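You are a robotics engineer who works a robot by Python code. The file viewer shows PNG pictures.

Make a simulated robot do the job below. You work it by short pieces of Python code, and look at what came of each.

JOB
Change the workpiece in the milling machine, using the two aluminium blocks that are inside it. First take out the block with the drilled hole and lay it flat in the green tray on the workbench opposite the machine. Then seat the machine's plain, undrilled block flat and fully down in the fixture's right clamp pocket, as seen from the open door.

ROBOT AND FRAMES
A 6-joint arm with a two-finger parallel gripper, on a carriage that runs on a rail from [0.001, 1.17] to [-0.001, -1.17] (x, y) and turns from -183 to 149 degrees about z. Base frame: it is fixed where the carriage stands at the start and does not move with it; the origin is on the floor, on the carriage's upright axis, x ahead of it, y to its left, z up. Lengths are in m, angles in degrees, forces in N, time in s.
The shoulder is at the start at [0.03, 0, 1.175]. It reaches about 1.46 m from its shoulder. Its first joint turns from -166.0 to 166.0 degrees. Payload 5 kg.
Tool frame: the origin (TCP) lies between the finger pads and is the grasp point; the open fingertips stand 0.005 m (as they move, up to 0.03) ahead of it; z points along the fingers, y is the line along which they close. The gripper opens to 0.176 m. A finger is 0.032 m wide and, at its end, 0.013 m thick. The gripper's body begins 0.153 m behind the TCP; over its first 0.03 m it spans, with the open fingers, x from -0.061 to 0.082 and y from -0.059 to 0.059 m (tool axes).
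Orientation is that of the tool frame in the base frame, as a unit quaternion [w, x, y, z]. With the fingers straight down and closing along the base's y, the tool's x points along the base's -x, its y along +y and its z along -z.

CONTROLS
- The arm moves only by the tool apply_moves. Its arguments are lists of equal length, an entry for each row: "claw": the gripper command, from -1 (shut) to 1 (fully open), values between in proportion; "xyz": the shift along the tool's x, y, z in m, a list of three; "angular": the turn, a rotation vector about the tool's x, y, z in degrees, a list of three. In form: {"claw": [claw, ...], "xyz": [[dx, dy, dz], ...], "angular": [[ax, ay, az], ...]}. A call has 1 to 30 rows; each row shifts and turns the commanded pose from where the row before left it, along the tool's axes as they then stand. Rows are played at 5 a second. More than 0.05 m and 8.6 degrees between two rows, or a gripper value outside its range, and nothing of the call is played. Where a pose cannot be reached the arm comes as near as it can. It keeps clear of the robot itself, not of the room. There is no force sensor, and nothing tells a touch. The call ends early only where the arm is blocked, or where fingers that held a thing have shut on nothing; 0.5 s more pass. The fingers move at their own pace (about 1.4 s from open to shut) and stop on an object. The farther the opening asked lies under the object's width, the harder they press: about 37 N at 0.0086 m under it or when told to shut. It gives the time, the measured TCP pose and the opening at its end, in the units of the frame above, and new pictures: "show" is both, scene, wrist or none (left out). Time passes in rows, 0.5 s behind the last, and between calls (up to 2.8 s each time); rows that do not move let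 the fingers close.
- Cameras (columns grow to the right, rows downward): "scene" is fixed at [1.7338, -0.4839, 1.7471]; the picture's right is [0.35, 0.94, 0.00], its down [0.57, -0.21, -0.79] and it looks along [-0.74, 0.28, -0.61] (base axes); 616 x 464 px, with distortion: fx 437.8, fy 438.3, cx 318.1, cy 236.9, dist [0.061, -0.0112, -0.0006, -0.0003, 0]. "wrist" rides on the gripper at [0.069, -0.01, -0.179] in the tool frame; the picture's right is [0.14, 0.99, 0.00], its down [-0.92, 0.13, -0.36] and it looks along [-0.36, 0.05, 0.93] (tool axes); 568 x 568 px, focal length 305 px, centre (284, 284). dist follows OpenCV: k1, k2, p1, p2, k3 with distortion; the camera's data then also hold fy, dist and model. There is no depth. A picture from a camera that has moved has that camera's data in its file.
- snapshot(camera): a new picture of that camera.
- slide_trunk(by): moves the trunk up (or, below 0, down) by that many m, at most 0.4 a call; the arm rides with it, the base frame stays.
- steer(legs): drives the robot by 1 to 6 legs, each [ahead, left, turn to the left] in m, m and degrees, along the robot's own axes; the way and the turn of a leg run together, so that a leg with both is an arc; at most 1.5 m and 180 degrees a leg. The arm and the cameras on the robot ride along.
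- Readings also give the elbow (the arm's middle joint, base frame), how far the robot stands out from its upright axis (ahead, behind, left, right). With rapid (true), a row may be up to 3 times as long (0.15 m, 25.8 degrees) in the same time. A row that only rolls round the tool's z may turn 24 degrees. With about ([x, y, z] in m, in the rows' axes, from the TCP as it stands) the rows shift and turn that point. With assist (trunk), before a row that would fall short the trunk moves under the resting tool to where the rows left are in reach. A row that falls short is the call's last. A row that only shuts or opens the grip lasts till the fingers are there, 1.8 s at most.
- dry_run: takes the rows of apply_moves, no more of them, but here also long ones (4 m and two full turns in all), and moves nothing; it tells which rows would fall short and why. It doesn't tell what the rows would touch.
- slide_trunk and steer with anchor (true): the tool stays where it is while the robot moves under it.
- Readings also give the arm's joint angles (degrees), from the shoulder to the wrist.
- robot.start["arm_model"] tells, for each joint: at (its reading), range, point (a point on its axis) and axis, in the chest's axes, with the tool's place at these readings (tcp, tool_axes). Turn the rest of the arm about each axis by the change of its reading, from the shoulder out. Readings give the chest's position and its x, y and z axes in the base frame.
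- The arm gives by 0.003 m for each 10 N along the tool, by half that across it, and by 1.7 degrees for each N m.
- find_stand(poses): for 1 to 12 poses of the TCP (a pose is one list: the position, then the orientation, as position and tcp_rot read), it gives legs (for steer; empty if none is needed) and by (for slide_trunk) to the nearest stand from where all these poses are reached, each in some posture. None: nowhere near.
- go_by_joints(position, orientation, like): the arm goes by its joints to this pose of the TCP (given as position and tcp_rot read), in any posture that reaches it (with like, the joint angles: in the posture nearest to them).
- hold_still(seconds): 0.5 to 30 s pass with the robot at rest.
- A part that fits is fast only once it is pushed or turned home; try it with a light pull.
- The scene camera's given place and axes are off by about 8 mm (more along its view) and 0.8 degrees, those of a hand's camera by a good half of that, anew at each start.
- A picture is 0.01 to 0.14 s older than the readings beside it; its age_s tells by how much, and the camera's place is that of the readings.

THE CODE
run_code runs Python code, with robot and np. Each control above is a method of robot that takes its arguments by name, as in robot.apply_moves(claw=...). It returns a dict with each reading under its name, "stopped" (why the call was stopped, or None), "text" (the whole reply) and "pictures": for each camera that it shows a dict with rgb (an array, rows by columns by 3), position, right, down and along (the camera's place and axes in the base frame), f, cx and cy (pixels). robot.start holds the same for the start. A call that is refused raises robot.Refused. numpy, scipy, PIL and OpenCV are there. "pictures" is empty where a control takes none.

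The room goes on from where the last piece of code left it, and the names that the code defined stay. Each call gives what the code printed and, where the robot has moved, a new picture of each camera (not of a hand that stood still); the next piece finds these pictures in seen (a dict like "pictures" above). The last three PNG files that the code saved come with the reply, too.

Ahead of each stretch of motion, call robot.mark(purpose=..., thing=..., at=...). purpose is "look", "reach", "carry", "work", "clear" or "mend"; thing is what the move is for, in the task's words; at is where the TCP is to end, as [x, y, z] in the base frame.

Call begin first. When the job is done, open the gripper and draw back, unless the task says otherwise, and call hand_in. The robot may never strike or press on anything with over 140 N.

Request:
begin()

```text
The code runs in /workdir/runs/start0.
clock: 0.0
position: [0.703, 0.3461, 1.4038]
tcp_rot: [0.0, 0.0, 1.0, 0.0]
opening: 0.1759
joint angles: [-27.2, 21.9, 0.0, 76.4, 0.0, 81.6, 27.2]
elbow: [0.2804, 0.1306, 1.7612]
trunk travel left (down, up): [-0.142, 0.208]
robot x, y, heading: [0.0032, -0.001, -0.0]
stands out: [0.764, 0.247, 1.4, 1.4]
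chest position: [-0.0007, -0.0006, 1.1758]
chest axes: [[1.0, 0.0, 0.0], [0.0, 1.0, 0.0], [0.0, 0.0, 1.0]]
at 0 s; pictures: scene, wrist
```

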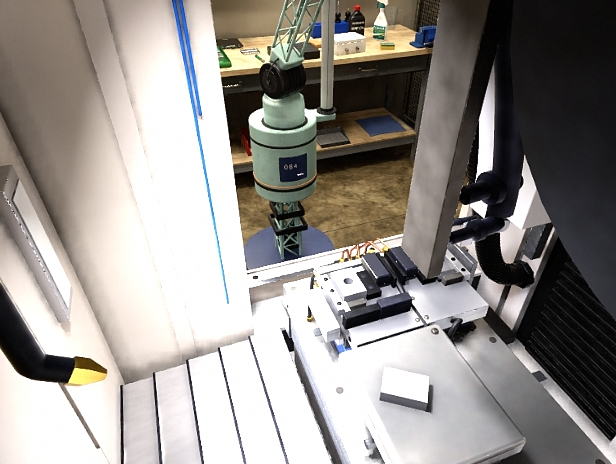

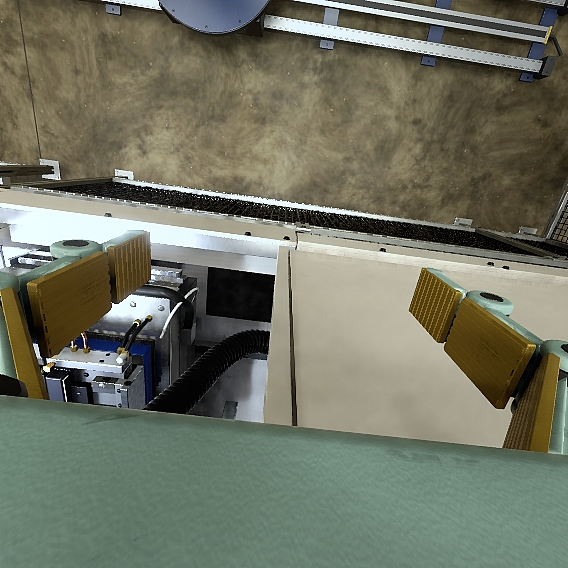

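```python
from PIL import Image
import cv2, json
s=robot.start
print(s.keys())
print(s['arm_model'])
for k,v in s['pictures'].items():
    print(k,{a:b for a,b in v.items() if a!='rgb'})
def crop(p,box,sc,name):
    im=Image.fromarray(p['rgb']).crop(box); im=im.resize((im.width*sc,im.height*sc),Image.LANCZOS); im.save(name)
P0=s['pictures']
crop(P0['scene'],(290,230,490,430),5,'a.png')
crop(P0['scene'],(200,0,460,180),4,'b.png')
crop(P0['wrist'],(0,180,300,440),4,'c.png')
```

```text
dict_keys(['stopped', 'text', 'clock', 'position', 'tcp_rot', 'opening', 'joint angles', 'elbow', 'trunk travel left (down, up)', 'robot x, y, heading', 'stands out', 'chest position', 'chest axes', 'pictures', 'arm_model'])
{'at': [-27.18, 21.93, 0.0, 76.44, 0.0, 81.63, 27.19], 'range': [[-164.0, 164.0], [-84.0, 118.0], [0.0, 0.0], [2.0, 147.0], [-164.0, 164.0], [-115.0, 115.0], [-172.0, 172.0]], 'point': [[0.03, 0.0, -0.178], [0.03, 0.0, 0.0], [0.0948, 0.0333, 0.1808], [0.283, 0.1299, 0.5858], [0.4213, 0.201, 0.6084], [0.7028, 0.3455, 0.5617], [0.7028, 0.3455, 0.4917]], 'axis': [[0.0, 0.0, -1.0], [-0.4568, 0.8895, 0.0], [0.0, 0.0, 0.0], [-0.4568, 0.8895, 0.0], [0.8801, 0.452, -0.1457], [-0.4569, 0.8895, 0.0], [0.0, -0.0001, -1.0]], 'slides': [False, False, False, False, False, False, False], 'tcp': [0.7028, 0.3455, 0.2287], 'tool_axes': [[-1.0, 0.0, 0.0], [0.0, 1.0, -0.0001], [0.0, -0.0001, -1.0]]}
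scene {'position': array([ 1.7338, -0.4839,  1.7471]), 'right': array([0.3522, 0.9359, 0.    ]), 'down': array([ 0.5714, -0.215 , -0.792 ]), 'along': array([-0.7413,  0.279 , -0.6105]), 'f': 437.8, 'cx': 318.1, 'cy': 236.9, 'fy': 438.3, 'dist': array([ 0.061 , -0.0112, -0.0006, -0.0003,  0.    ]), 'model': 'radial', 'age_s': 0.118}
wrist {'position': array([0.634 , 0.3361, 1.585 ]), 'right': array([-1.381e-01,  9.904e-01,  2.000e-04]), 'down': array([0.9233, 0.1287, 0.362 ]), 'along': array([ 0.3585,  0.0501, -0.9322]), 'f': 305.0, 'cx': 284.0, 'cy': 284.0, 'age_s': 0.022}
at 0 s; pictures: a.png, b.png, c.png
```

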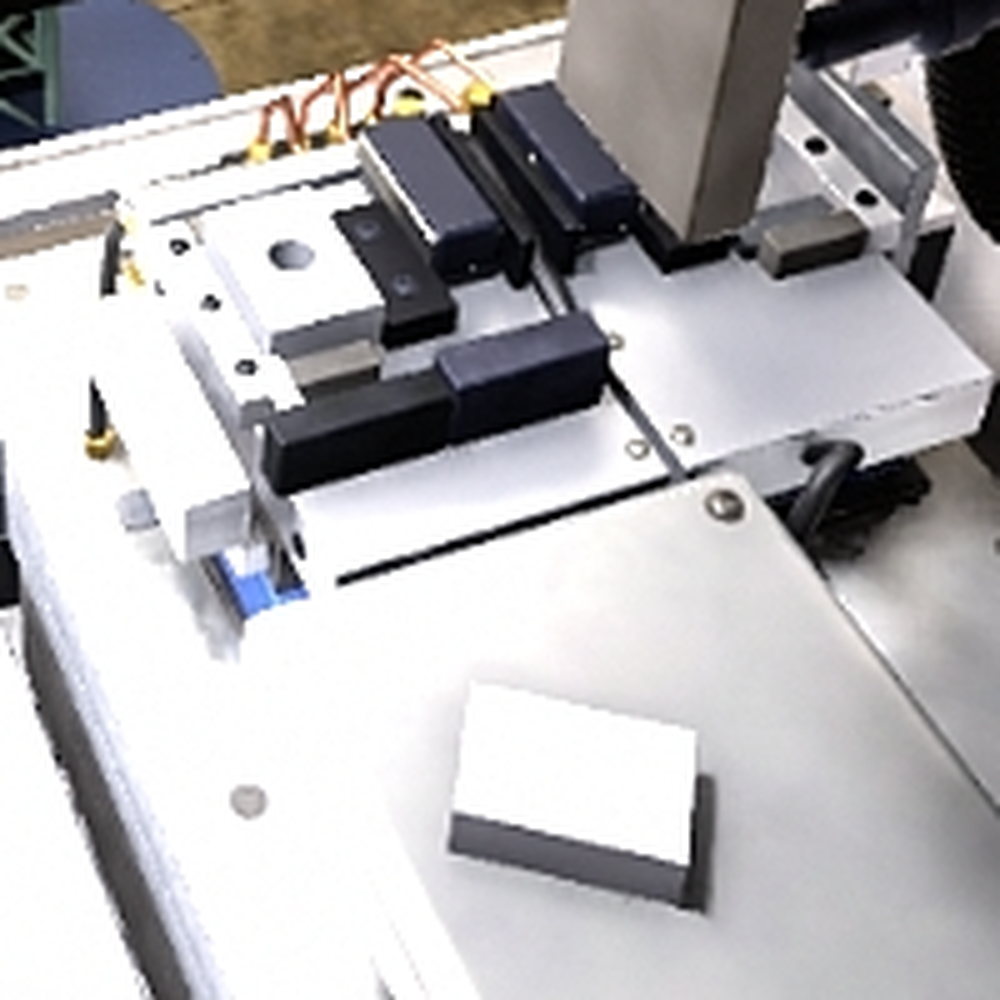

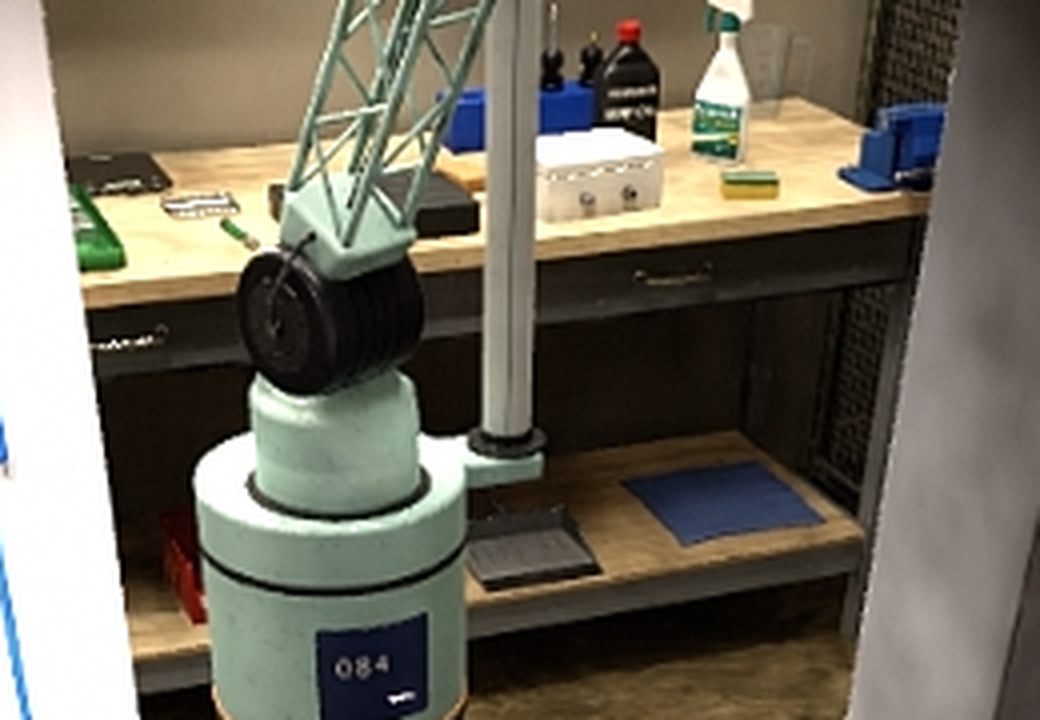

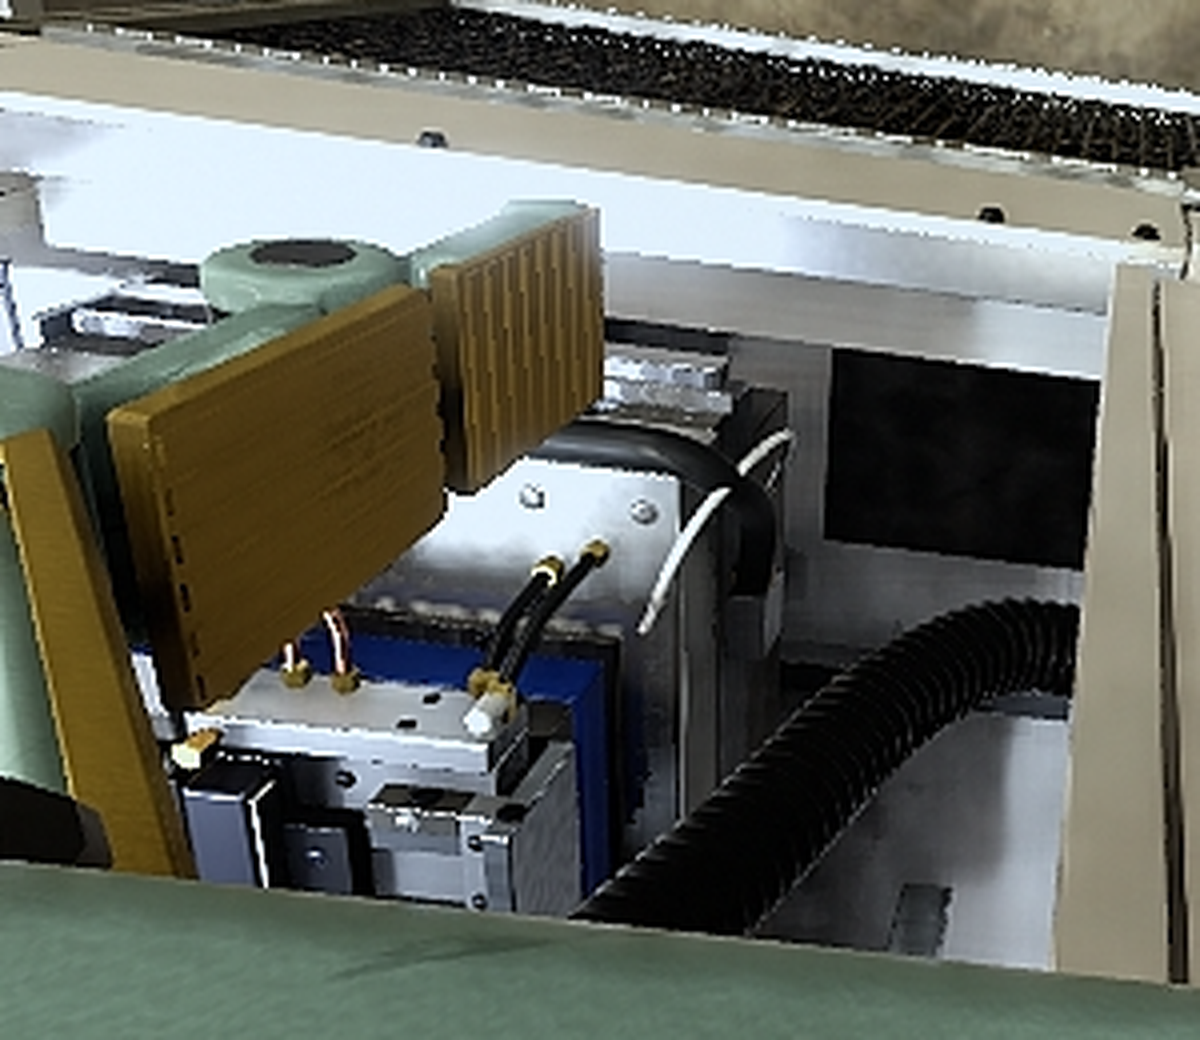

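```python
from scipy.spatial.transform import Rotation as R
def ray(p,u,v):
    if 'dist' in p:
        K=np.array([[p['f'],0,p['cx']],[0,p.get('fy',p['f']),p['cy']],[0,0,1]])
        x,y=cv2.undistortPoints(np.array([[[u,v]]],float),K,np.array(p['dist']))[0,0]
    else:
        x,y=(u-p['cx'])/p['f'],(v-p['cy'])/p['f']
    d=p['along']+x*p['right']+y*p['down']
    return np.array(p['position']),d/np.linalg.norm(d)
def proj(p,X):
    d=np.array(X,float)-p['position']; x,y=d@p['right']/(d@p['along']),d@p['down']/(d@p['along'])
    if 'dist' in p:
        k1,k2,p1,p2,k3=p['dist']; r2=x*x+y*y; g=1+k1*r2+k2*r2**2+k3*r2**3
        x,y=x*g+2*p1*x*y+p2*(r2+2*x*x), y*g+p1*(r2+2*y*y)+2*p2*x*y
    return np.array([p['cx']+p['f']*x,p['cy']+p.get('fy',p['f'])*y])
def onz(p,u,v,z):
    o,d=ray(p,u,v); return o+d*(z-o[2])/d[2]
def onax(p,u,v,ax,val):
    o,d=ray(p,u,v); return o+d*(val-o[ax])/d[ax]
def tri(obs):
    A=np.zeros((3,3));b=np.zeros(3)
    for p,u,v in obs:
        o,d=ray(p,u,v);M=np.eye(3)-np.outer(d,d);A+=M;b+=M@o
    X=np.linalg.solve(A,b)
    return X,[np.round(proj(p,X)-(u,v),1) for p,u,v in obs]
np.set_printoptions(precision=4,suppress=True)
S,W=P0['scene'],P0['wrist']
for a in [(453,258.8),(462.6,269)]:
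    for b in [(118.4,390),(119.6,405)]:
        print(a,b,tri([(S,*a),(W,*b)]))
def gcrop(p,box,sc,name,step=10,gamma=1.0):
    from PIL import ImageDraw
    a=p['rgb'] if isinstance(p,dict) else p
    a=(255*(a/255.)**gamma).astype(np.uint8)
    im=Image.fromarray(a).crop(box); im=im.resize((im.width*sc,im.height*sc),Image.BICUBIC)
    d=ImageDraw.Draw(im)
    for u in range((box[0]//step+1)*step,box[2],step):
        x=(u-box[0]+.5)*sc; d.line([(x,0),(x,8)],fill=(255,0,0)); d.text((x-8,10),str(u),fill=(255,0,0))
        for v in range((box[1]//step+1)*step,box[3],step):
            y=(v-box[1]+.5)*sc; d.ellipse([x-1,y-1,x+1,y+1],fill=(255,0,0))
    for v in range((box[1]//step+1)*step,box[3],step):
        y=(v-box[1]+.5)*sc; d.line([(0,y),(8,y)],fill=(255,0,0)); d.text((10,y-5),str(v),fill=(255,0,0))
    im.save(name)
gcrop(S,(300,235,420,365),8,'a.png',gamma=2.2)
gcrop(S,(0,0,616,464),2,'b.png',step=50)
gcrop(W,(0,0,568,568),2,'c.png',step=50)
```

```text
(453, 258.8) (118.4, 390) (array([1.111 , 0.0705, 1.0846]), [array([-5.8, -0.5]), array([4.8, 4. ])])
(453, 258.8) (119.6, 405) (array([1.1287, 0.0697, 1.0977]), [array([-0.6, -0.1]), array([0.5, 0.4])])
(462.6, 269) (118.4, 390) (array([1.1317, 0.0711, 1.0717]), [array([-11.,  -1.]), array([8.6, 7.5])])
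(462.6, 269) (119.6, 405) (array([1.1496, 0.0702, 1.085 ]), [array([-5.6, -0.4]), array([4.3, 3.8])])
at 0 s; pictures: a.png, b.png, c.png
```

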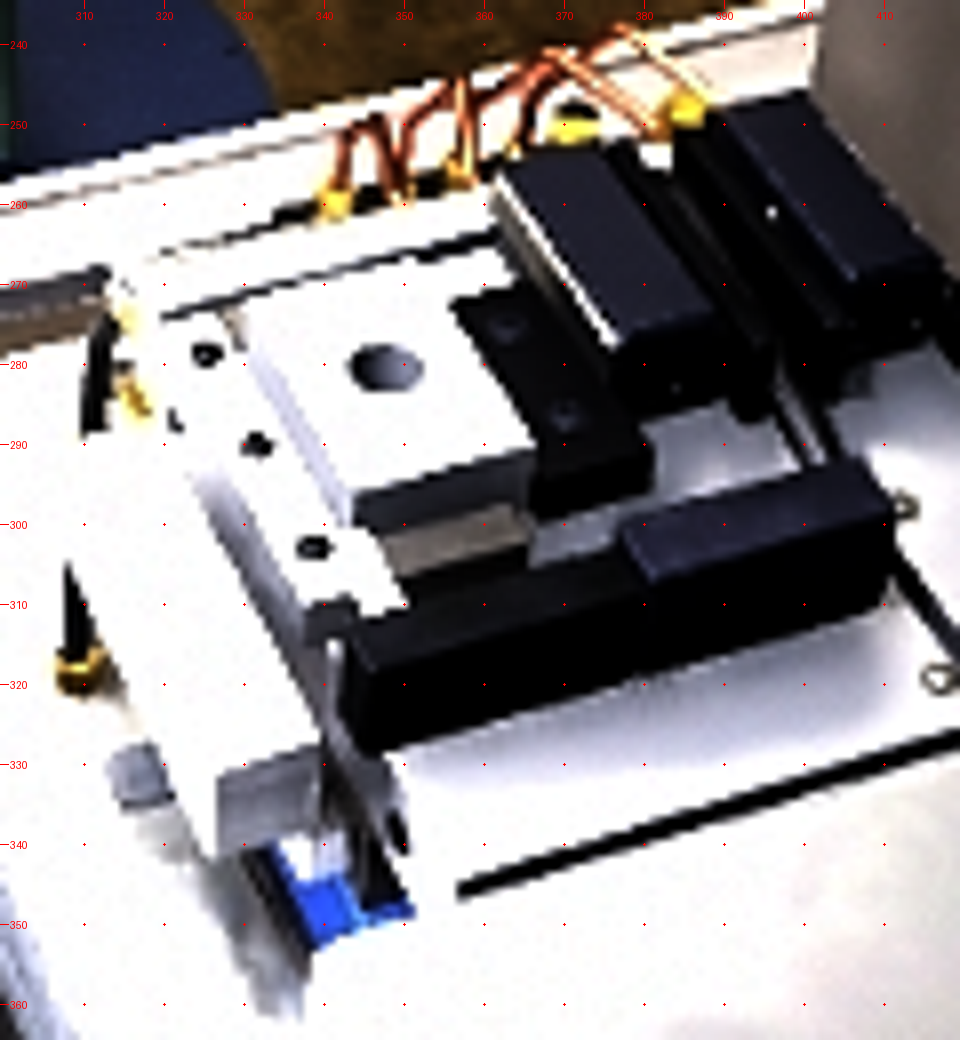

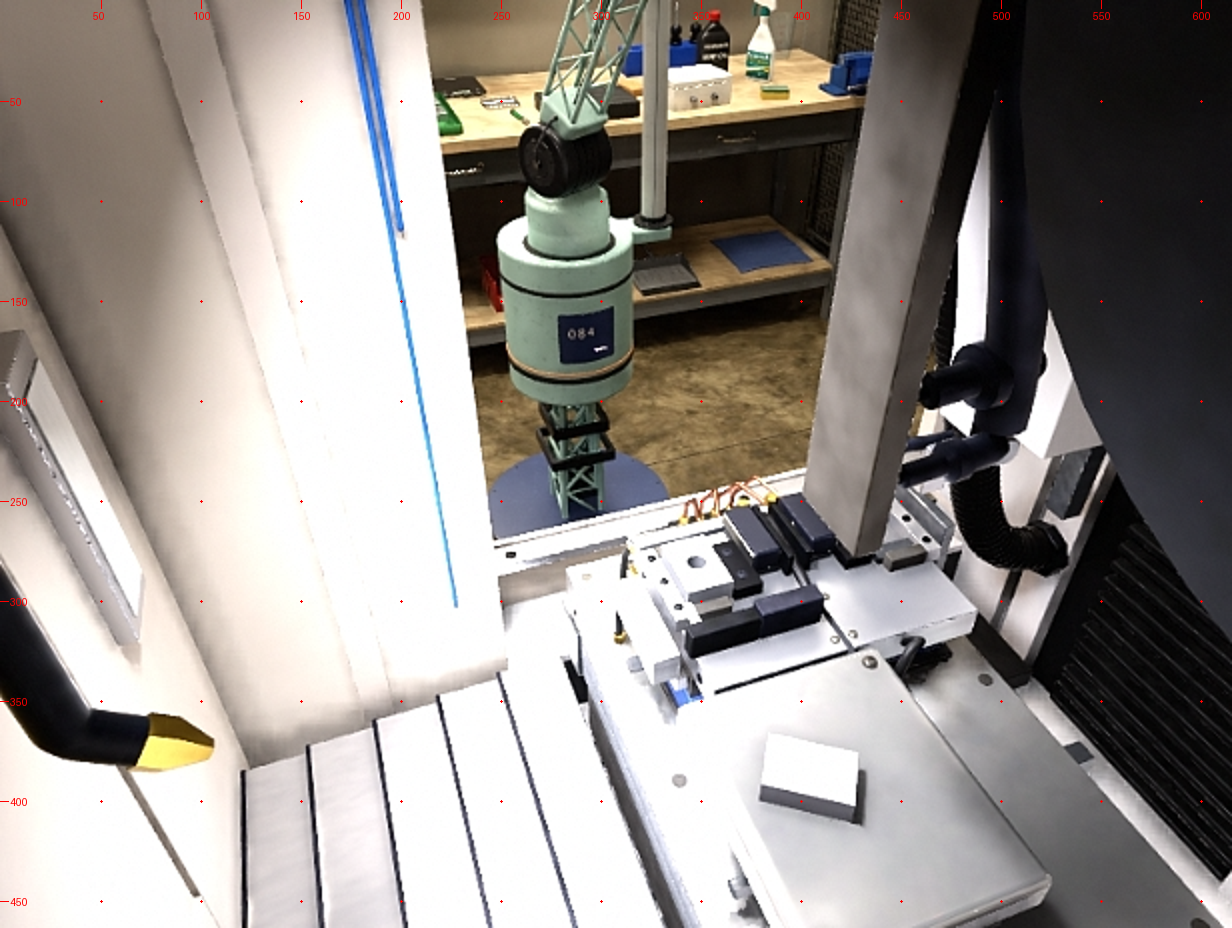

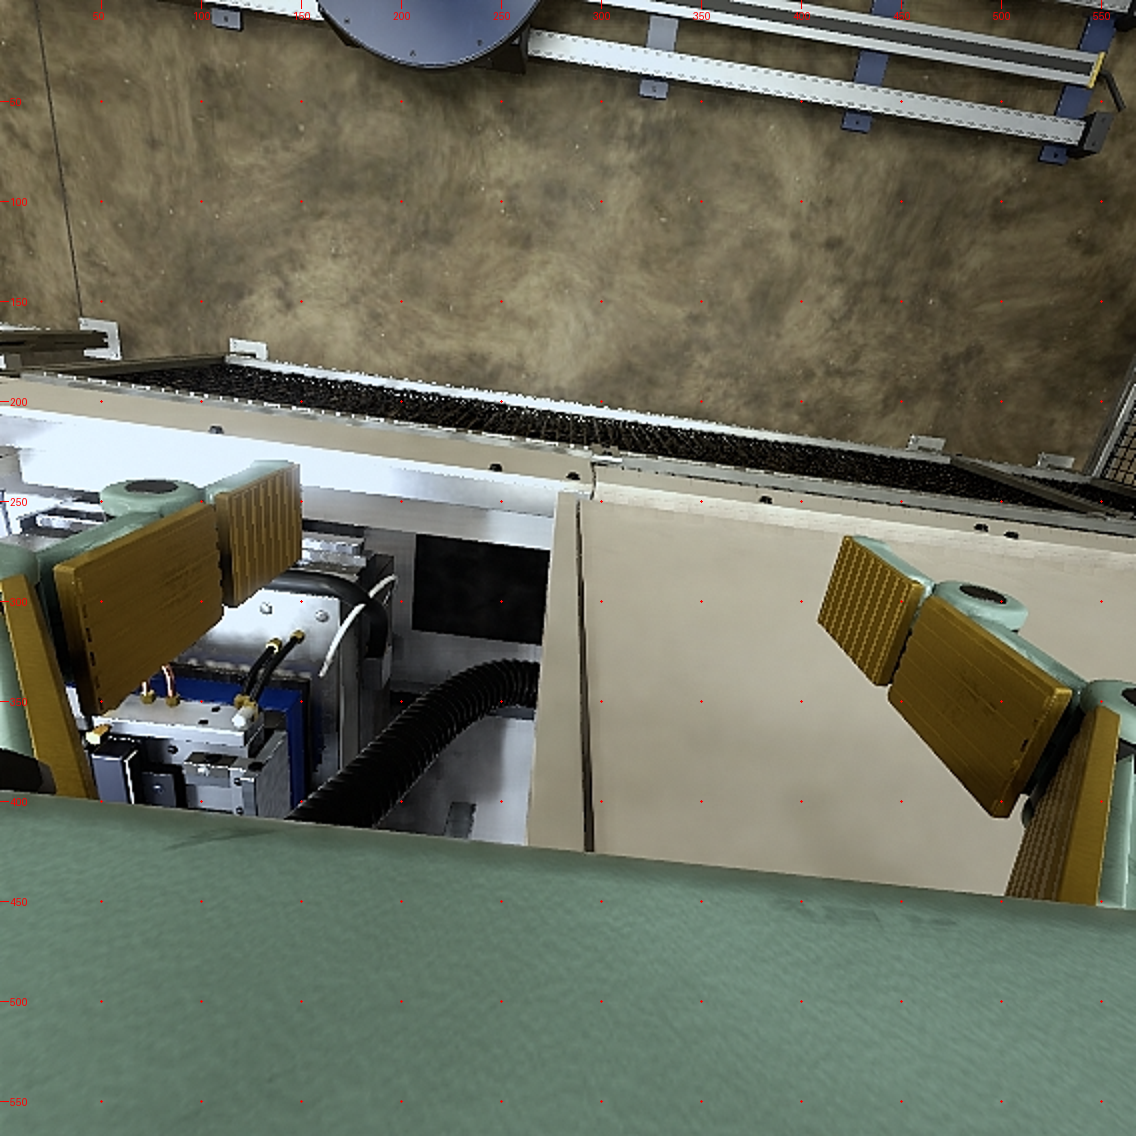

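```python
for n,uv,z in [('hole',(347.6,280.5),1.11),('c1',(329.5,274),1.11),('c2',(344,296.5),1.11),('c3',(366.5,290.5),1.11),('s1',(325.3,278.7),1.097),('s2',(331.5,290),1.097),('s3',(338.7,303),1.097),
  ('p1',(384,366.3),1.1),('p2',(429,376),1.1),('p3',(427.5,402.5),1.1),('p4',(380,392),1.1),('tray',(230,63),0.93),('bench',(222,71),0.9),('bench2',(430,48),0.9)]:
    print(n,onz(S,*uv,z))
# door
print('floor edge',onz(W,120,178,0),onz(W,460,228,0))
for z in [0.8,0.9,1.0]:
    print(z,'sill',onz(W,296,232,z),onz(W,0,187,z),onz(W,279,246,z),onz(W,0,203,z),'| scene',onz(S,247,270,z),onz(S,402,233,z))
print(tri([(S,255,277),(W,108,215)]))
for x in [0.8,0.85,0.9,0.95]:
    print(x,onax(S,213,0,0,x),onax(S,247,270,0,x),onax(W,279,246,0,x),onax(W,263,420,0,x))
for z in [1.2,1.3,1.4,1.5]:
    print('bar',z,onz(S,402,246,z),onz(S,427,278,z),onz(S,440,275,z))
```

```text
hole [ 1.123  -0.1875  1.11  ]
c1 [ 1.0908 -0.2157  1.11  ]
c2 [ 1.1634 -0.2132  1.11  ]
c3 [ 1.1639 -0.1631  1.11  ]
s1 [ 1.0884 -0.2243  1.097 ]
s2 [ 1.1251 -0.2247  1.097 ]
s3 [ 1.1649 -0.225   1.097 ]
p1 [ 1.334  -0.2107  1.1   ]
p2 [ 1.3777 -0.1479  1.1   ]
p3 [ 1.4192 -0.177   1.1   ]
p4 [ 1.3761 -0.2401  1.1   ]
tray [-1.0853 -0.0013  0.93  ]
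bench [-1.0466 -0.0623  0.9   ]
bench2 [-1.032   1.3889  0.9   ]
floor edge [ 0.8016 -0.4536  0.    ] [0.8075 1.2853 0.    ]
0.8 sill [0.7885 0.3891 0.8   ] [ 0.779  -0.3481  0.8   ] [0.8314 0.3504 0.8   ] [ 0.8186 -0.3556  0.8   ] | scene [ 0.6664 -0.3269  0.8   ] [0.6682 0.2378 0.8   ]
0.9 sill [0.7688 0.3824 0.9   ] [ 0.7605 -0.261   0.9   ] [0.8062 0.3486 0.9   ] [ 0.7951 -0.2675  0.9   ] | scene [ 0.7791 -0.3435  0.9   ] [0.7807 0.1616 0.9   ]
1.0 sill [0.7492 0.3756 1.    ] [ 0.742  -0.1738  1.    ] [0.7811 0.3468 1.    ] [ 0.7716 -0.1794  1.    ] | scene [ 0.8918 -0.3601  1.    ] [0.8932 0.0854 1.    ]
(array([ 0.7742, -0.2194,  0.774 ]), [array([34.4, 12.5]), array([-47.2, -23.3])])
0.8 [ 0.8    -0.3408  1.5888] [ 0.8    -0.3465  0.9185] [0.8    0.3481 0.9248] [0.8    0.3445 1.4209]
0.85 [ 0.85   -0.3484  1.5973] [ 0.85   -0.3539  0.9629] [0.85   0.3518 0.7259] [0.85   0.347  1.3715]
0.9 [ 0.9    -0.3561  1.6058] [ 0.9    -0.3613  1.0072] [0.9    0.3554 0.5271] [0.9    0.3495 1.322 ]
0.95 [ 0.95   -0.3638  1.6143] [ 0.95   -0.3686  1.0516] [0.95   0.359  0.3282] [0.95   0.352  1.2726]
bar 1.2 [ 1.156  -0.0881  1.2   ] [ 1.2537 -0.0916  1.2   ] [ 1.255  -0.0651  1.2   ]
bar 1.3 [ 1.2616 -0.1605  1.3   ] [ 1.3415 -0.1633  1.3   ] [ 1.3426 -0.1417  1.3   ]
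bar 1.4 [ 1.3672 -0.2328  1.4   ] [ 1.4292 -0.235   1.4   ] [ 1.4301 -0.2182  1.4   ]
bar 1.5 [ 1.4728 -0.3051  1.5   ] [ 1.517  -0.3067  1.5   ] [ 1.5176 -0.2948  1.5   ]
at 0 s; pictures: none, as the robot has not moved
```

```python
from scipy.spatial.transform import Slerp
def q2R(q): return R.from_quat([q[1],q[2],q[3],q[0]])
def R2q(r):
    q=r.as_quat(); return [float(q[3]),float(q[0]),float(q[1]),float(q[2])]
RD=q2R([0,0,1,0])
def ori(pitch=0,head=0,roll=0):
    return R.from_euler('z',head,degrees=True)*R.from_euler('y',-pitch,degrees=True)*RD*R.from_euler('z',roll,degrees=True)
st=dict(robot.start); CL=1.0
def cl(w): return float(np.clip(w/0.176*2-1,-1,1))
def pose(): return np.array(st['position'],float),q2R(st['tcp_rot'])
def upd(r):
    global st
    st=r; print(r['text']); return r
def plan(wps,v=0.04,w=7.0,claw=None,start=None,blend=0.04):
    # flowing path through waypoints [(pos,rot)], eased at both ends
    p0,r0=start or pose()
    Ps=[p0]+[np.array(a[0],float) for a in wps]; Rs=[r0]+[a[1] for a in wps]
    T=[0]
    for i in range(1,len(Ps)):
        T.append(T[-1]+max(np.linalg.norm(Ps[i]-Ps[i-1])/v,np.degrees((Rs[i-1].inv()*Rs[i]).magnitude())/w,1e-3))
    T=np.array(T); Ps=np.array(Ps); sl=Slerp(T,R.concatenate(Rs))
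    n=int(np.ceil(T[-1]+1.0)); wt=np.ones(n)
    if n>2: wt[0]=wt[-1]=0.5
    ts=np.minimum(np.cumsum(wt)/wt.sum()*T[-1],T[-1])
    out=[]
    for t in ts:
        h=min(blend/v,t,T[-1]-t); tt=np.linspace(t-h,t+h,9)
        out.append((np.array([np.interp(tt,T,Ps[:,k]).mean() for k in range(3)]),sl(t)))
    rows={'claw':[],'xyz':[],'angular':[]}; p,r=p0,r0
    for pp,rr in out:
        rows['xyz'].append(r.inv().apply(pp-p).tolist()); rows['angular'].append((r.inv()*rr).as_rotvec(degrees=True).tolist())
        rows['claw'].append(CL if claw is None else claw); p,r=pp,rr
    return rows,out
def go(wps,claw=None,show='both',**k):
    global CL
    rows,out=plan(wps,claw=claw,**k)
    r=upd(robot.apply_moves(**rows,show=show))
    if claw is not None: CL=claw
    return r
tgt=[([0.69,0.0,1.25],ori(45))]
rows,_=plan(tgt); print(len(rows['claw'])); d=robot.dry_run(**rows); print(d['text'])
robot.mark(purpose='reach',thing='block with the drilled hole',at=tgt[0][0])
r1=go(tgt)
W1=r1['pictures']['wrist']; gcrop(W1,(0,0,568,568),2,'a.png',step=50)
```

```text
11
would fall short: row 2, 3, 4, 5, 6, 7, 8, 9, 10, 11 (row 2: the arm would meet the robot's body; short by 0.013 m and 2.0 degrees; another posture of the arm reaches the last pose; with assist the robot looks for a place from which the rows are in reach)
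clock: 0.9
position: [0.7003, 0.3043, 1.3856]
tcp_rot: [0.044, 0.0, 0.999, 0.003]
opening: 0.1759
joint angles: [-25.3, 17.8, 0.0, 85.2, -2.1, 72.2, 25.8]
elbow: [0.2494, 0.1007, 1.778]
out of reach, approached as far as the arm can: row 2 (row 2: the arm would meet the robot's body; short by 0.013 m and 2.0 degrees)
joints allow a turn about the tool's z of: [140.0, -190.0]
trunk travel left (down, up): [-0.142, 0.208]
robot x, y, heading: [0.0032, -0.0009, -0.0]
stands out: [0.748, 0.247, 1.4, 1.4]
chest position: [-0.0007, -0.0004, 1.1758]
chest axes: [[1.0, 0.0001, 0.0], [-0.0001, 1.0, -0.0002], [0.0, 0.0002, 1.0]]
at 1 s; pictures: scene, wrist, a.png
```

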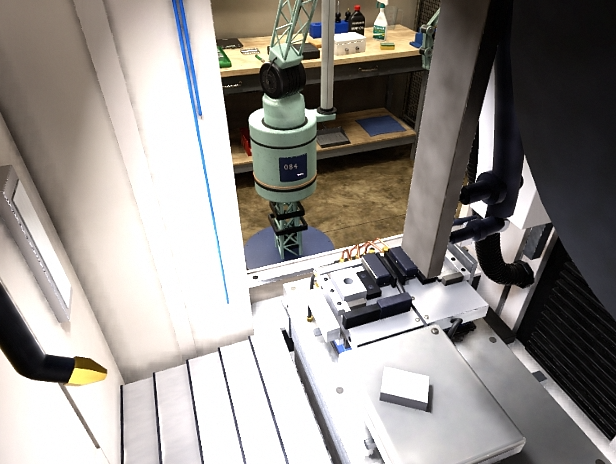

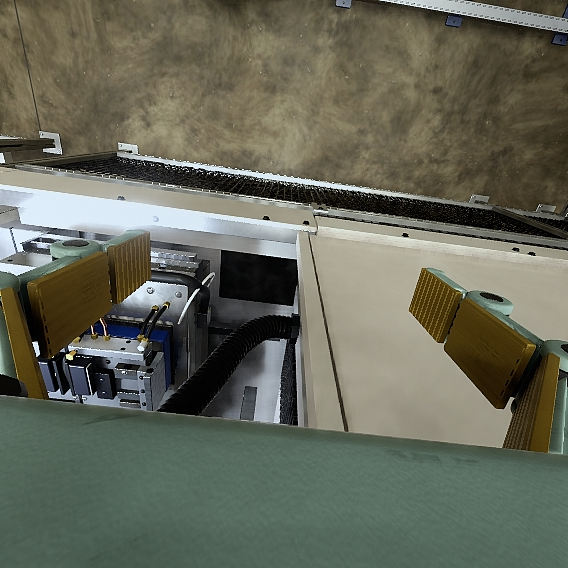

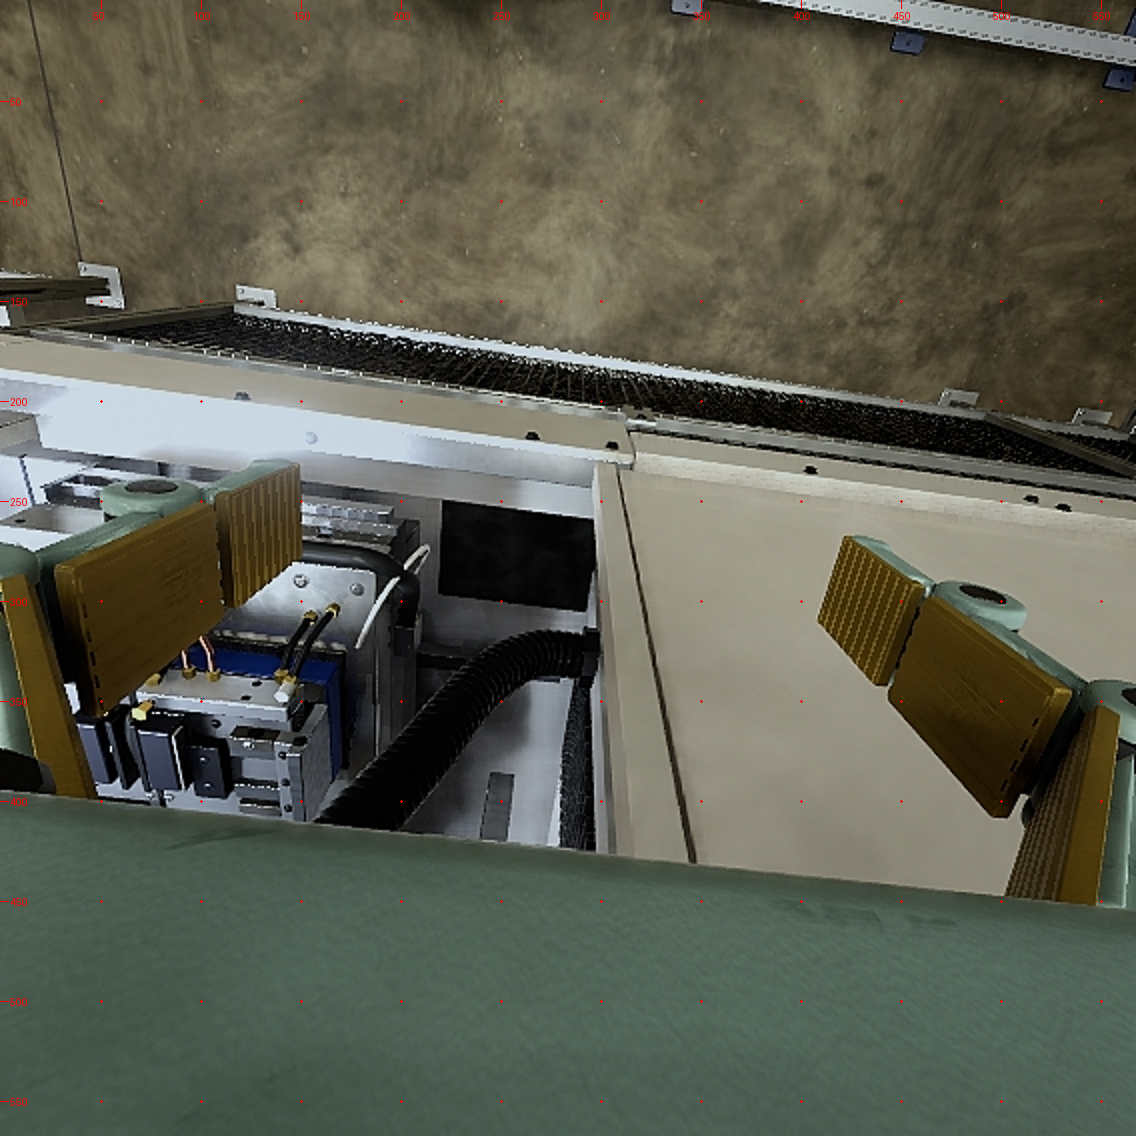

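```python
AM=robot.start['arm_model']
def fk(q,chest=None,axes=None):
    chest=np.array(st['chest position'] if chest is None else chest); A=np.array(st['chest axes'] if axes is None else axes).T
    Rm=np.eye(3); t=np.zeros(3); pts=[]
    for i in range(7):
        a=np.array(AM['axis'][i]); p=np.array(AM['point'][i]); pts.append(Rm@p+t)
        if np.linalg.norm(a)<.5: continue
        Ri=R.from_rotvec(a/np.linalg.norm(a)*np.radians(q[i]-AM['at'][i])).as_matrix()
        t=t+Rm@(p-Ri@p); Rm=Rm@Ri
    return A@(Rm@AM['tcp']+t)+chest, R.from_matrix(A@Rm@np.array(AM['tool_axes']).T), [A@p+chest for p in pts]
from scipy.optimize import least_squares
def ik(p,r,q0=None,chest=None,axes=None):
    q0=np.array(st['joint angles'] if q0 is None else q0,float); idx=[0,1,3,4,5,6]
    lo=np.array(AM['range'])[idx,0]; hi=np.array(AM['range'])[idx,1]
    def f(x):
        q=np.zeros(7); q[idx]=x; P,Rr,_=fk(q,chest,axes); return np.r_[P-p,0.3*(r.inv()*Rr).as_rotvec()]
    s=least_squares(f,np.clip(q0[idx],lo+.01,hi-.01),bounds=(lo,hi)); q=np.zeros(7); q[idx]=s.x
    return q,np.linalg.norm(s.fun)
print(fk(st['joint angles'])[0])
def dry(wps,**k):
    rows,_=plan(wps,**k); return robot.dry_run(**rows)
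def go(wps,claw=None,show='both',**k):
    global CL
    rows,out=plan(wps,claw=claw,**k)
    d=robot.dry_run(**rows)
    if 'would fall short: row' in d['text']:
        raise RuntimeError(d['text'])
    r=upd(robot.apply_moves(**rows,show=show))
    if claw is not None: CL=claw
    return r
for q in [[0,18,0,85,0,72,0],[0,22,0,85,0,50,0],[0,26,0,100,0,20,0],[0,30,0,110,0,10,0],[-25,25,0,110,0,20,25],[-25,10,0,85,0,72,25],[20,25,0,85,0,72,0],[-40,10,0,85,0,72,25]]:
    p,r,_=fk(q); d=dry([(p,r)]); print(q,p,d['text'][:200])
print(d.keys())
for x in [-0.2,-0.1,0,0.05]: print(onax(S,326,110,0,x),onax(S,327,0,0,x))
```

```text
[0.7013 0.3045 1.3868]
[0, 18, 0, 85, 0, 72, 0] [ 0.7703 -0.0003  1.3859] every row is in reach
[0, 22, 0, 85, 0, 50, 0] [ 0.9075 -0.0002  1.3601] every row is in reach
[0, 26, 0, 100, 0, 20, 0] [ 0.9477 -0.0002  1.2236] every row is in reach
[0, 30, 0, 110, 0, 10, 0] [ 0.8963 -0.0003  1.096 ] every row is in reach
[-25, 25, 0, 110, 0, 20, 25] [0.7728 0.3465 1.1427] every row is in reach
[-25, 10, 0, 85, 0, 72, 25] [0.6678 0.2975 1.4869] would fall short: row 1, 2, 3, 4 (row 1: the arm would meet the robot's body; short by 0.018 m and 1.0 degrees; no clear posture reaches the last pose from here; it does with the tool turned by [0.0, 
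[20, 25, 0, 85, 0, 72, 0] [ 0.7445 -0.2606  1.294 ] would fall short: row 1, 2 (row 1: the arm would meet the robot's body; short by 0.011 m and 0.0 degrees; another posture of the arm reaches the last pose; with assist the robot looks for a place from
[-40, 10, 0, 85, 0, 72, 25] [0.569  0.4526 1.4869] would fall short: row 1, 2, 3, 4, 5, 6, 7 (row 1: the arm would meet the robot's body; short by 0.019 m and 1.0 degrees; no clear posture reaches the last pose from here; it does with the tool turned 
dict_keys(['stopped', 'text', 'would fall short', 'pictures'])
[-0.2     0.2852  0.9249] [-0.2     0.2838  1.3936]
[-0.1     0.2454  0.9674] [-0.1     0.2441  1.4119]
[0.     0.2056 1.0099] [0.     0.2044 1.4302]
[0.05   0.1857 1.0312] [0.05   0.1846 1.4393]
at 1 s; pictures: scene, wrist
```

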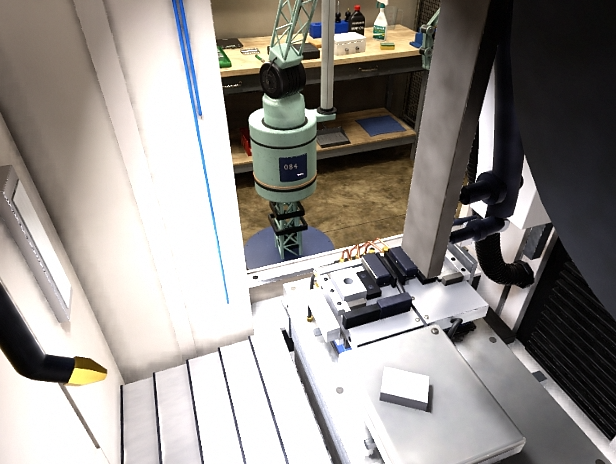

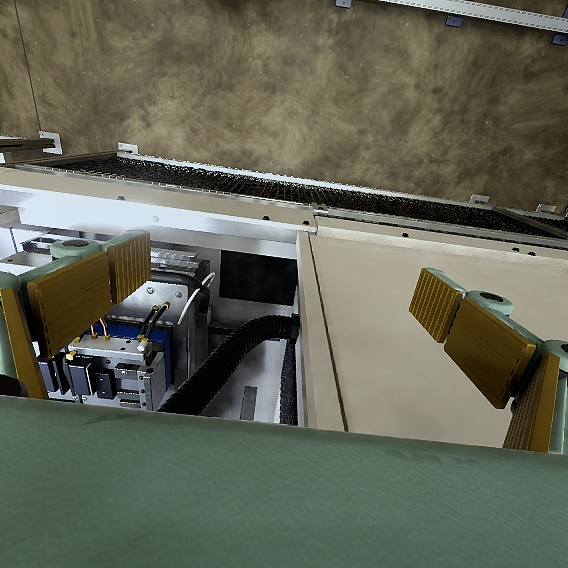

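```python
def jrows(qs):
    p,r=pose(); rows={'claw':[],'xyz':[],'angular':[]}
    for q in qs:
        pp,rr,_=fk(q); rows['xyz'].append(r.inv().apply(pp-p).tolist()); rows['angular'].append((r.inv()*rr).as_rotvec(degrees=True).tolist()); rows['claw'].append(CL); p,r=pp,rr
    return rows
for j1 in [-20,-10,0,10,20,30,45,60,90]:
    pre=[[-25,30,0,100,0,40,0]]+[[a,30,0,100,0,40,0] for a in np.linspace(-25,j1,6)[1:]]
    js=list(range(26,-14,-2)); qs=pre+[[j1,a,0,100,0,40,0] for a in js]
    d=robot.dry_run(**jrows(qs)); f=d['would fall short']
    print(j1, (qs[f[0]-1] if f else None), d['text'][d['text'].find('('):][:70])
print(robot.find_stand(poses=[[1.123,-0.19,1.11]+R2q(ori(0))])['text'])
for pt in [30,40,45,50,60]: print(pt,robot.find_stand(poses=[[1.37,-0.19,1.1]+R2q(ori(pt))])['text'])
gcrop(W1,(20,300,180,420),7,'a.png')
```

```text
Traceback (most recent call last):
  File "code6", line 11, in <module>
    print(j1, (qs[f[0]-1] if f else None), d['text'][d['text'].find('('):][:70])
                  ~~~~^~
TypeError: unsupported operand type(s) for -: 'str' and 'int'
at 1 s; pictures: scene, wrist
```

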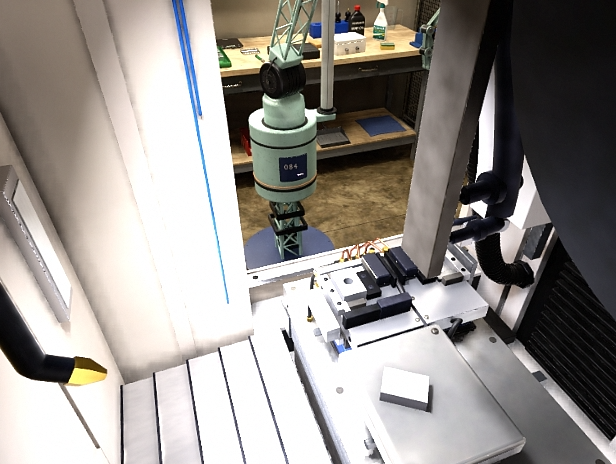

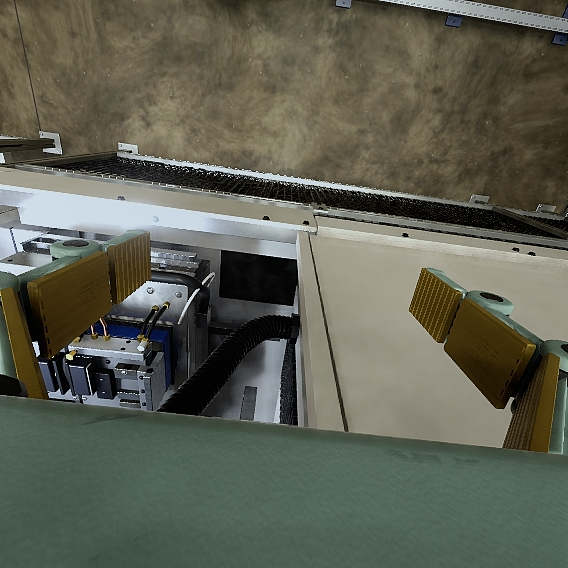

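```python
import re
def short(d):
    m=re.match(r'would fall short: row ([\d, ]+)',d['text']); return [int(a) for a in m.group(1).replace(',',' ').split()] if m else []
for j1 in [-20,-10,0,10,20,30,45,60,90]:
    pre=[[-25,30,0,100,0,40,0]]+[[a,30,0,100,0,40,0] for a in np.linspace(-25,j1,6)[1:]]
    js=list(range(26,-14,-2)); qs=pre+[[j1,a,0,100,0,40,0] for a in js]
    d=robot.dry_run(**jrows(qs)); f=short(d)
    print(j1, f, (qs[f[0]-1] if f else None), d['text'][d['text'].find('('):][:70])
print(robot.find_stand(poses=[[1.123,-0.19,1.11]+R2q(ori(0))])['text'])
for pt in [30,40,45,50,60]: print(pt,robot.find_stand(poses=[[1.37,-0.19,1.1]+R2q(ori(pt))])['text'])
gcrop(W1,(20,300,180,420),7,'a.png')
```

```text
-20 [12, 13, 14, 15, 16, 17, 18, 19, 20, 21, 22, 23, 24, 25, 26] [-20, 16, 0, 100, 0, 40, 0] (row 12: the arm would meet the robot's body; short by 0.005 m and 0.0
-10 [15, 16, 17, 18, 19, 20, 21, 22, 23, 24, 25, 26] [-10, 10, 0, 100, 0, 40, 0] (row 15: the arm would meet the robot's body; short by 0.018 m and 1.0
0 [23, 24, 25, 26] [0, -6, 0, 100, 0, 40, 0] (row 23: the arm would meet the robot's body; short by 0.024 m and 2.0
10 [22, 23, 24, 25, 26] [10, -4, 0, 100, 0, 40, 0] (row 22: the arm would meet the robot's body; short by 0.008 m and 1.0
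20 [22, 23, 24, 25, 26] [20, -4, 0, 100, 0, 40, 0] (row 22: the arm would meet the robot's body; short by 0.012 m and 1.0
30 [22, 23, 24, 25, 26] [30, -4, 0, 100, 0, 40, 0] (row 22: the arm would meet the robot's body; short by 0.014 m and 1.0
45 [22, 23, 24, 25, 26] [45, -4, 0, 100, 0, 40, 0] (row 22: the arm would meet the robot's body; short by 0.015 m and 1.0
60 [22, 23, 24, 25, 26] [60, -4, 0, 100, 0, 40, 0] (row 22: the arm would meet the robot's body; short by 0.015 m and 1.0
90 [22, 23, 24, 25, 26] [90, -4, 0, 100, 0, 40, 0] (row 22: the arm would meet the robot's body; short by 0.015 m and 1.0
legs: None
by: None
30 legs: None
by: None
40 legs: None
by: None
45 legs: None
by: None
50 legs: None
by: None
60 legs: [[-0.0001, -0.076, 0.0]]
by: 0.0
at 1 s; pictures: scene, wrist, a.png
```

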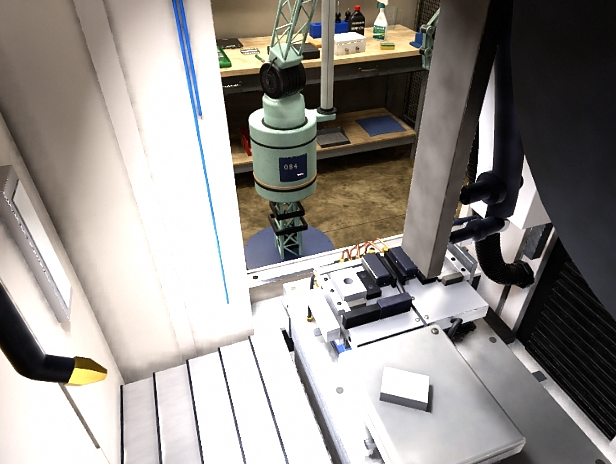

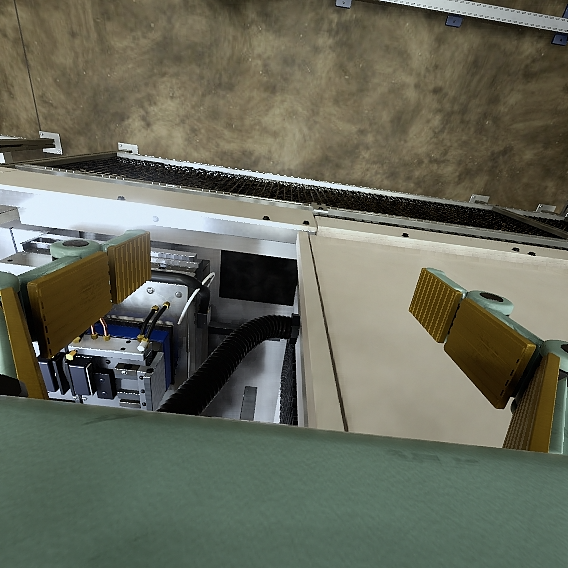

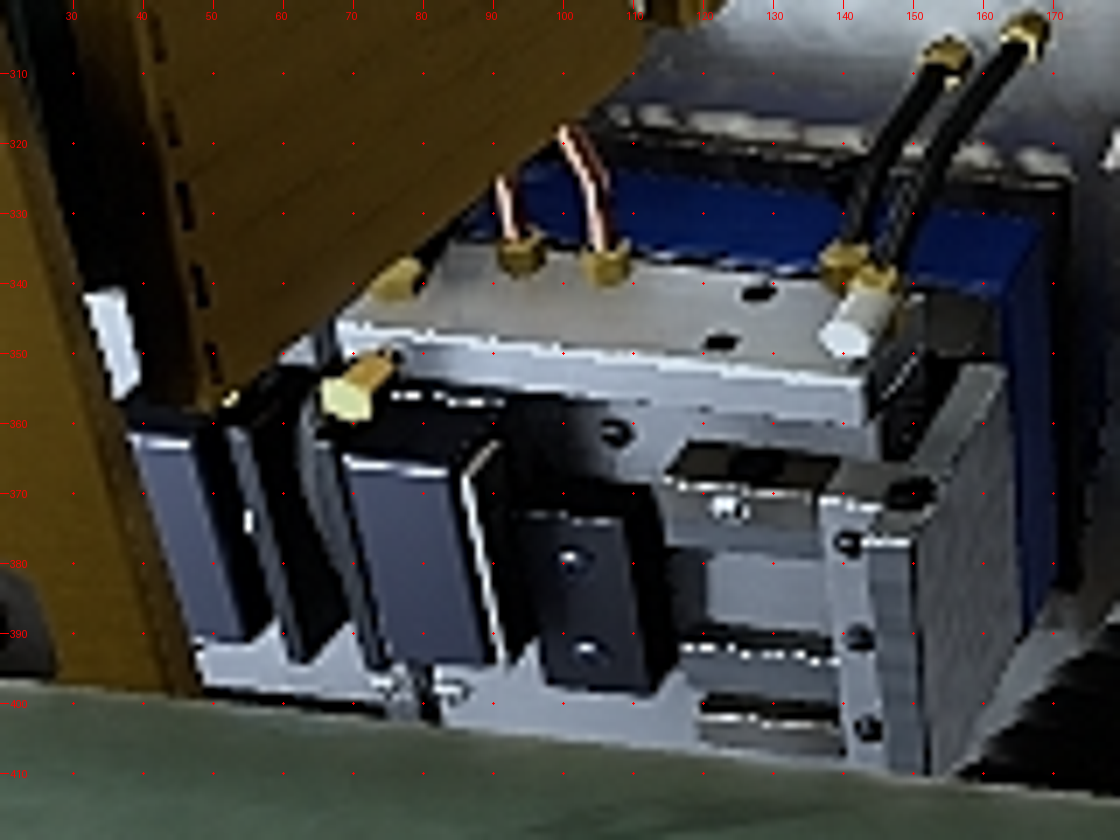

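```python
tgt=[([0.735,0.17,1.36],ori(8)),([0.745,0.06,1.32],ori(22)),([0.74,0.0,1.25],ori(45))]
for p,r in tgt: print(ik(np.array(p),r))
robot.mark(purpose='reach',thing='block with the drilled hole',at=tgt[-1][0])
r2=go(tgt)
W2=r2['pictures']['wrist']; S2=r2['pictures']['scene']; gcrop(W2,(0,0,568,568),2,'a.png',step=50)
```

```text
(array([-14.4719,  15.6846,   0.    ,  91.889 ,  -2.1901,  64.6882,
        15.2907]), np.float64(3.257889486980204e-11))
(array([ -5.8171,   9.9604,   0.    , 107.7569,  -3.3424,  40.4302,
         7.9599]), np.float64(1.5487402628364423e-11))
(array([ -0.0296,   7.9589,   0.    , 131.3553,   0.2486,  -4.3169,
        -0.2103]), np.float64(2.908759528953951e-13))
Traceback (most recent call last):
  File "code8", line 5, in <module>
    r2=go(tgt)
  File "code5", line 28, in go
    raise RuntimeError(d['text'])
RuntimeError: would fall short: row 1, 2, 3, 4, 5, 6, 7, 8, 9, 10, 11 (row 1: the arm would meet the robot's body; short by 0.012 m and 0.0 degrees; another posture of the arm reaches the last pose; with assist the robot looks for a place from which the rows are in reach)
at 1 s; pictures: scene, wrist
```

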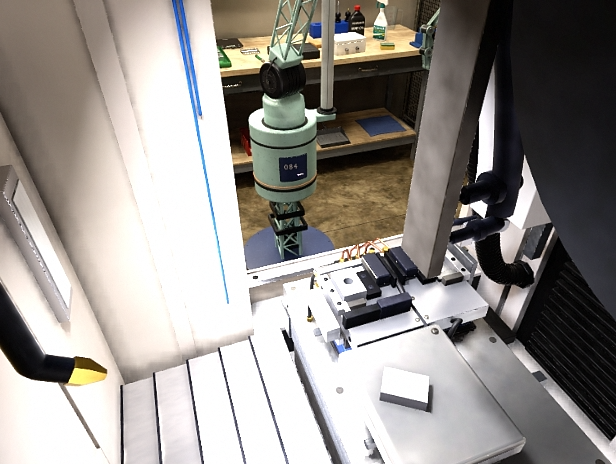

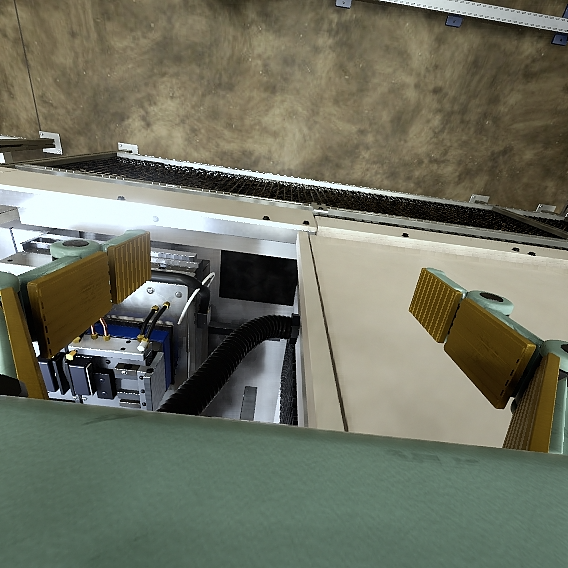

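```python
qs=[[-14,19,0,86,0,67,14],[-4,13,0,100,0,42,4],[0,4,0,117,0,14,0]]
tgt=[fk(q)[:2] for q in qs]
for p,r in tgt: print(p)
robot.mark(purpose='reach',thing='block with the drilled hole',at=tgt[-1][0].tolist())
r2=go(tgt)
W2=r2['pictures']['wrist']; S2=r2['pictures']['scene']; gcrop(W2,(0,0,568,568),2,'a.png',step=50)
```

```text
[0.7729 0.1852 1.3671]
[0.8087 0.0543 1.3543]
[ 0.7813 -0.0002  1.3814]
clock: 3.8
position: [0.7823, -0.0004, 1.3829]
tcp_rot: [0.386, -0.001, 0.923, -0.001]
opening: 0.1759
joint angles: [-0.1, 3.8, 0.0, 117.1, -0.6, 13.7, 0.4]
elbow: [0.1183, -0.0001, 1.8199]
joints allow a turn about the tool's z of: [170.0, -170.0]
trunk travel left (down, up): [-0.142, 0.208]
robot x, y, heading: [0.0032, -0.001, -0.0]
stands out: [0.796, 0.247, 1.4, 1.4]
chest position: [-0.0009, -0.0006, 1.1758]
chest axes: [[1.0, 0.0, 0.0001], [0.0, 1.0, 0.0], [-0.0001, 0.0, 1.0]]
at 4 s; pictures: scene, wrist, a.png
```

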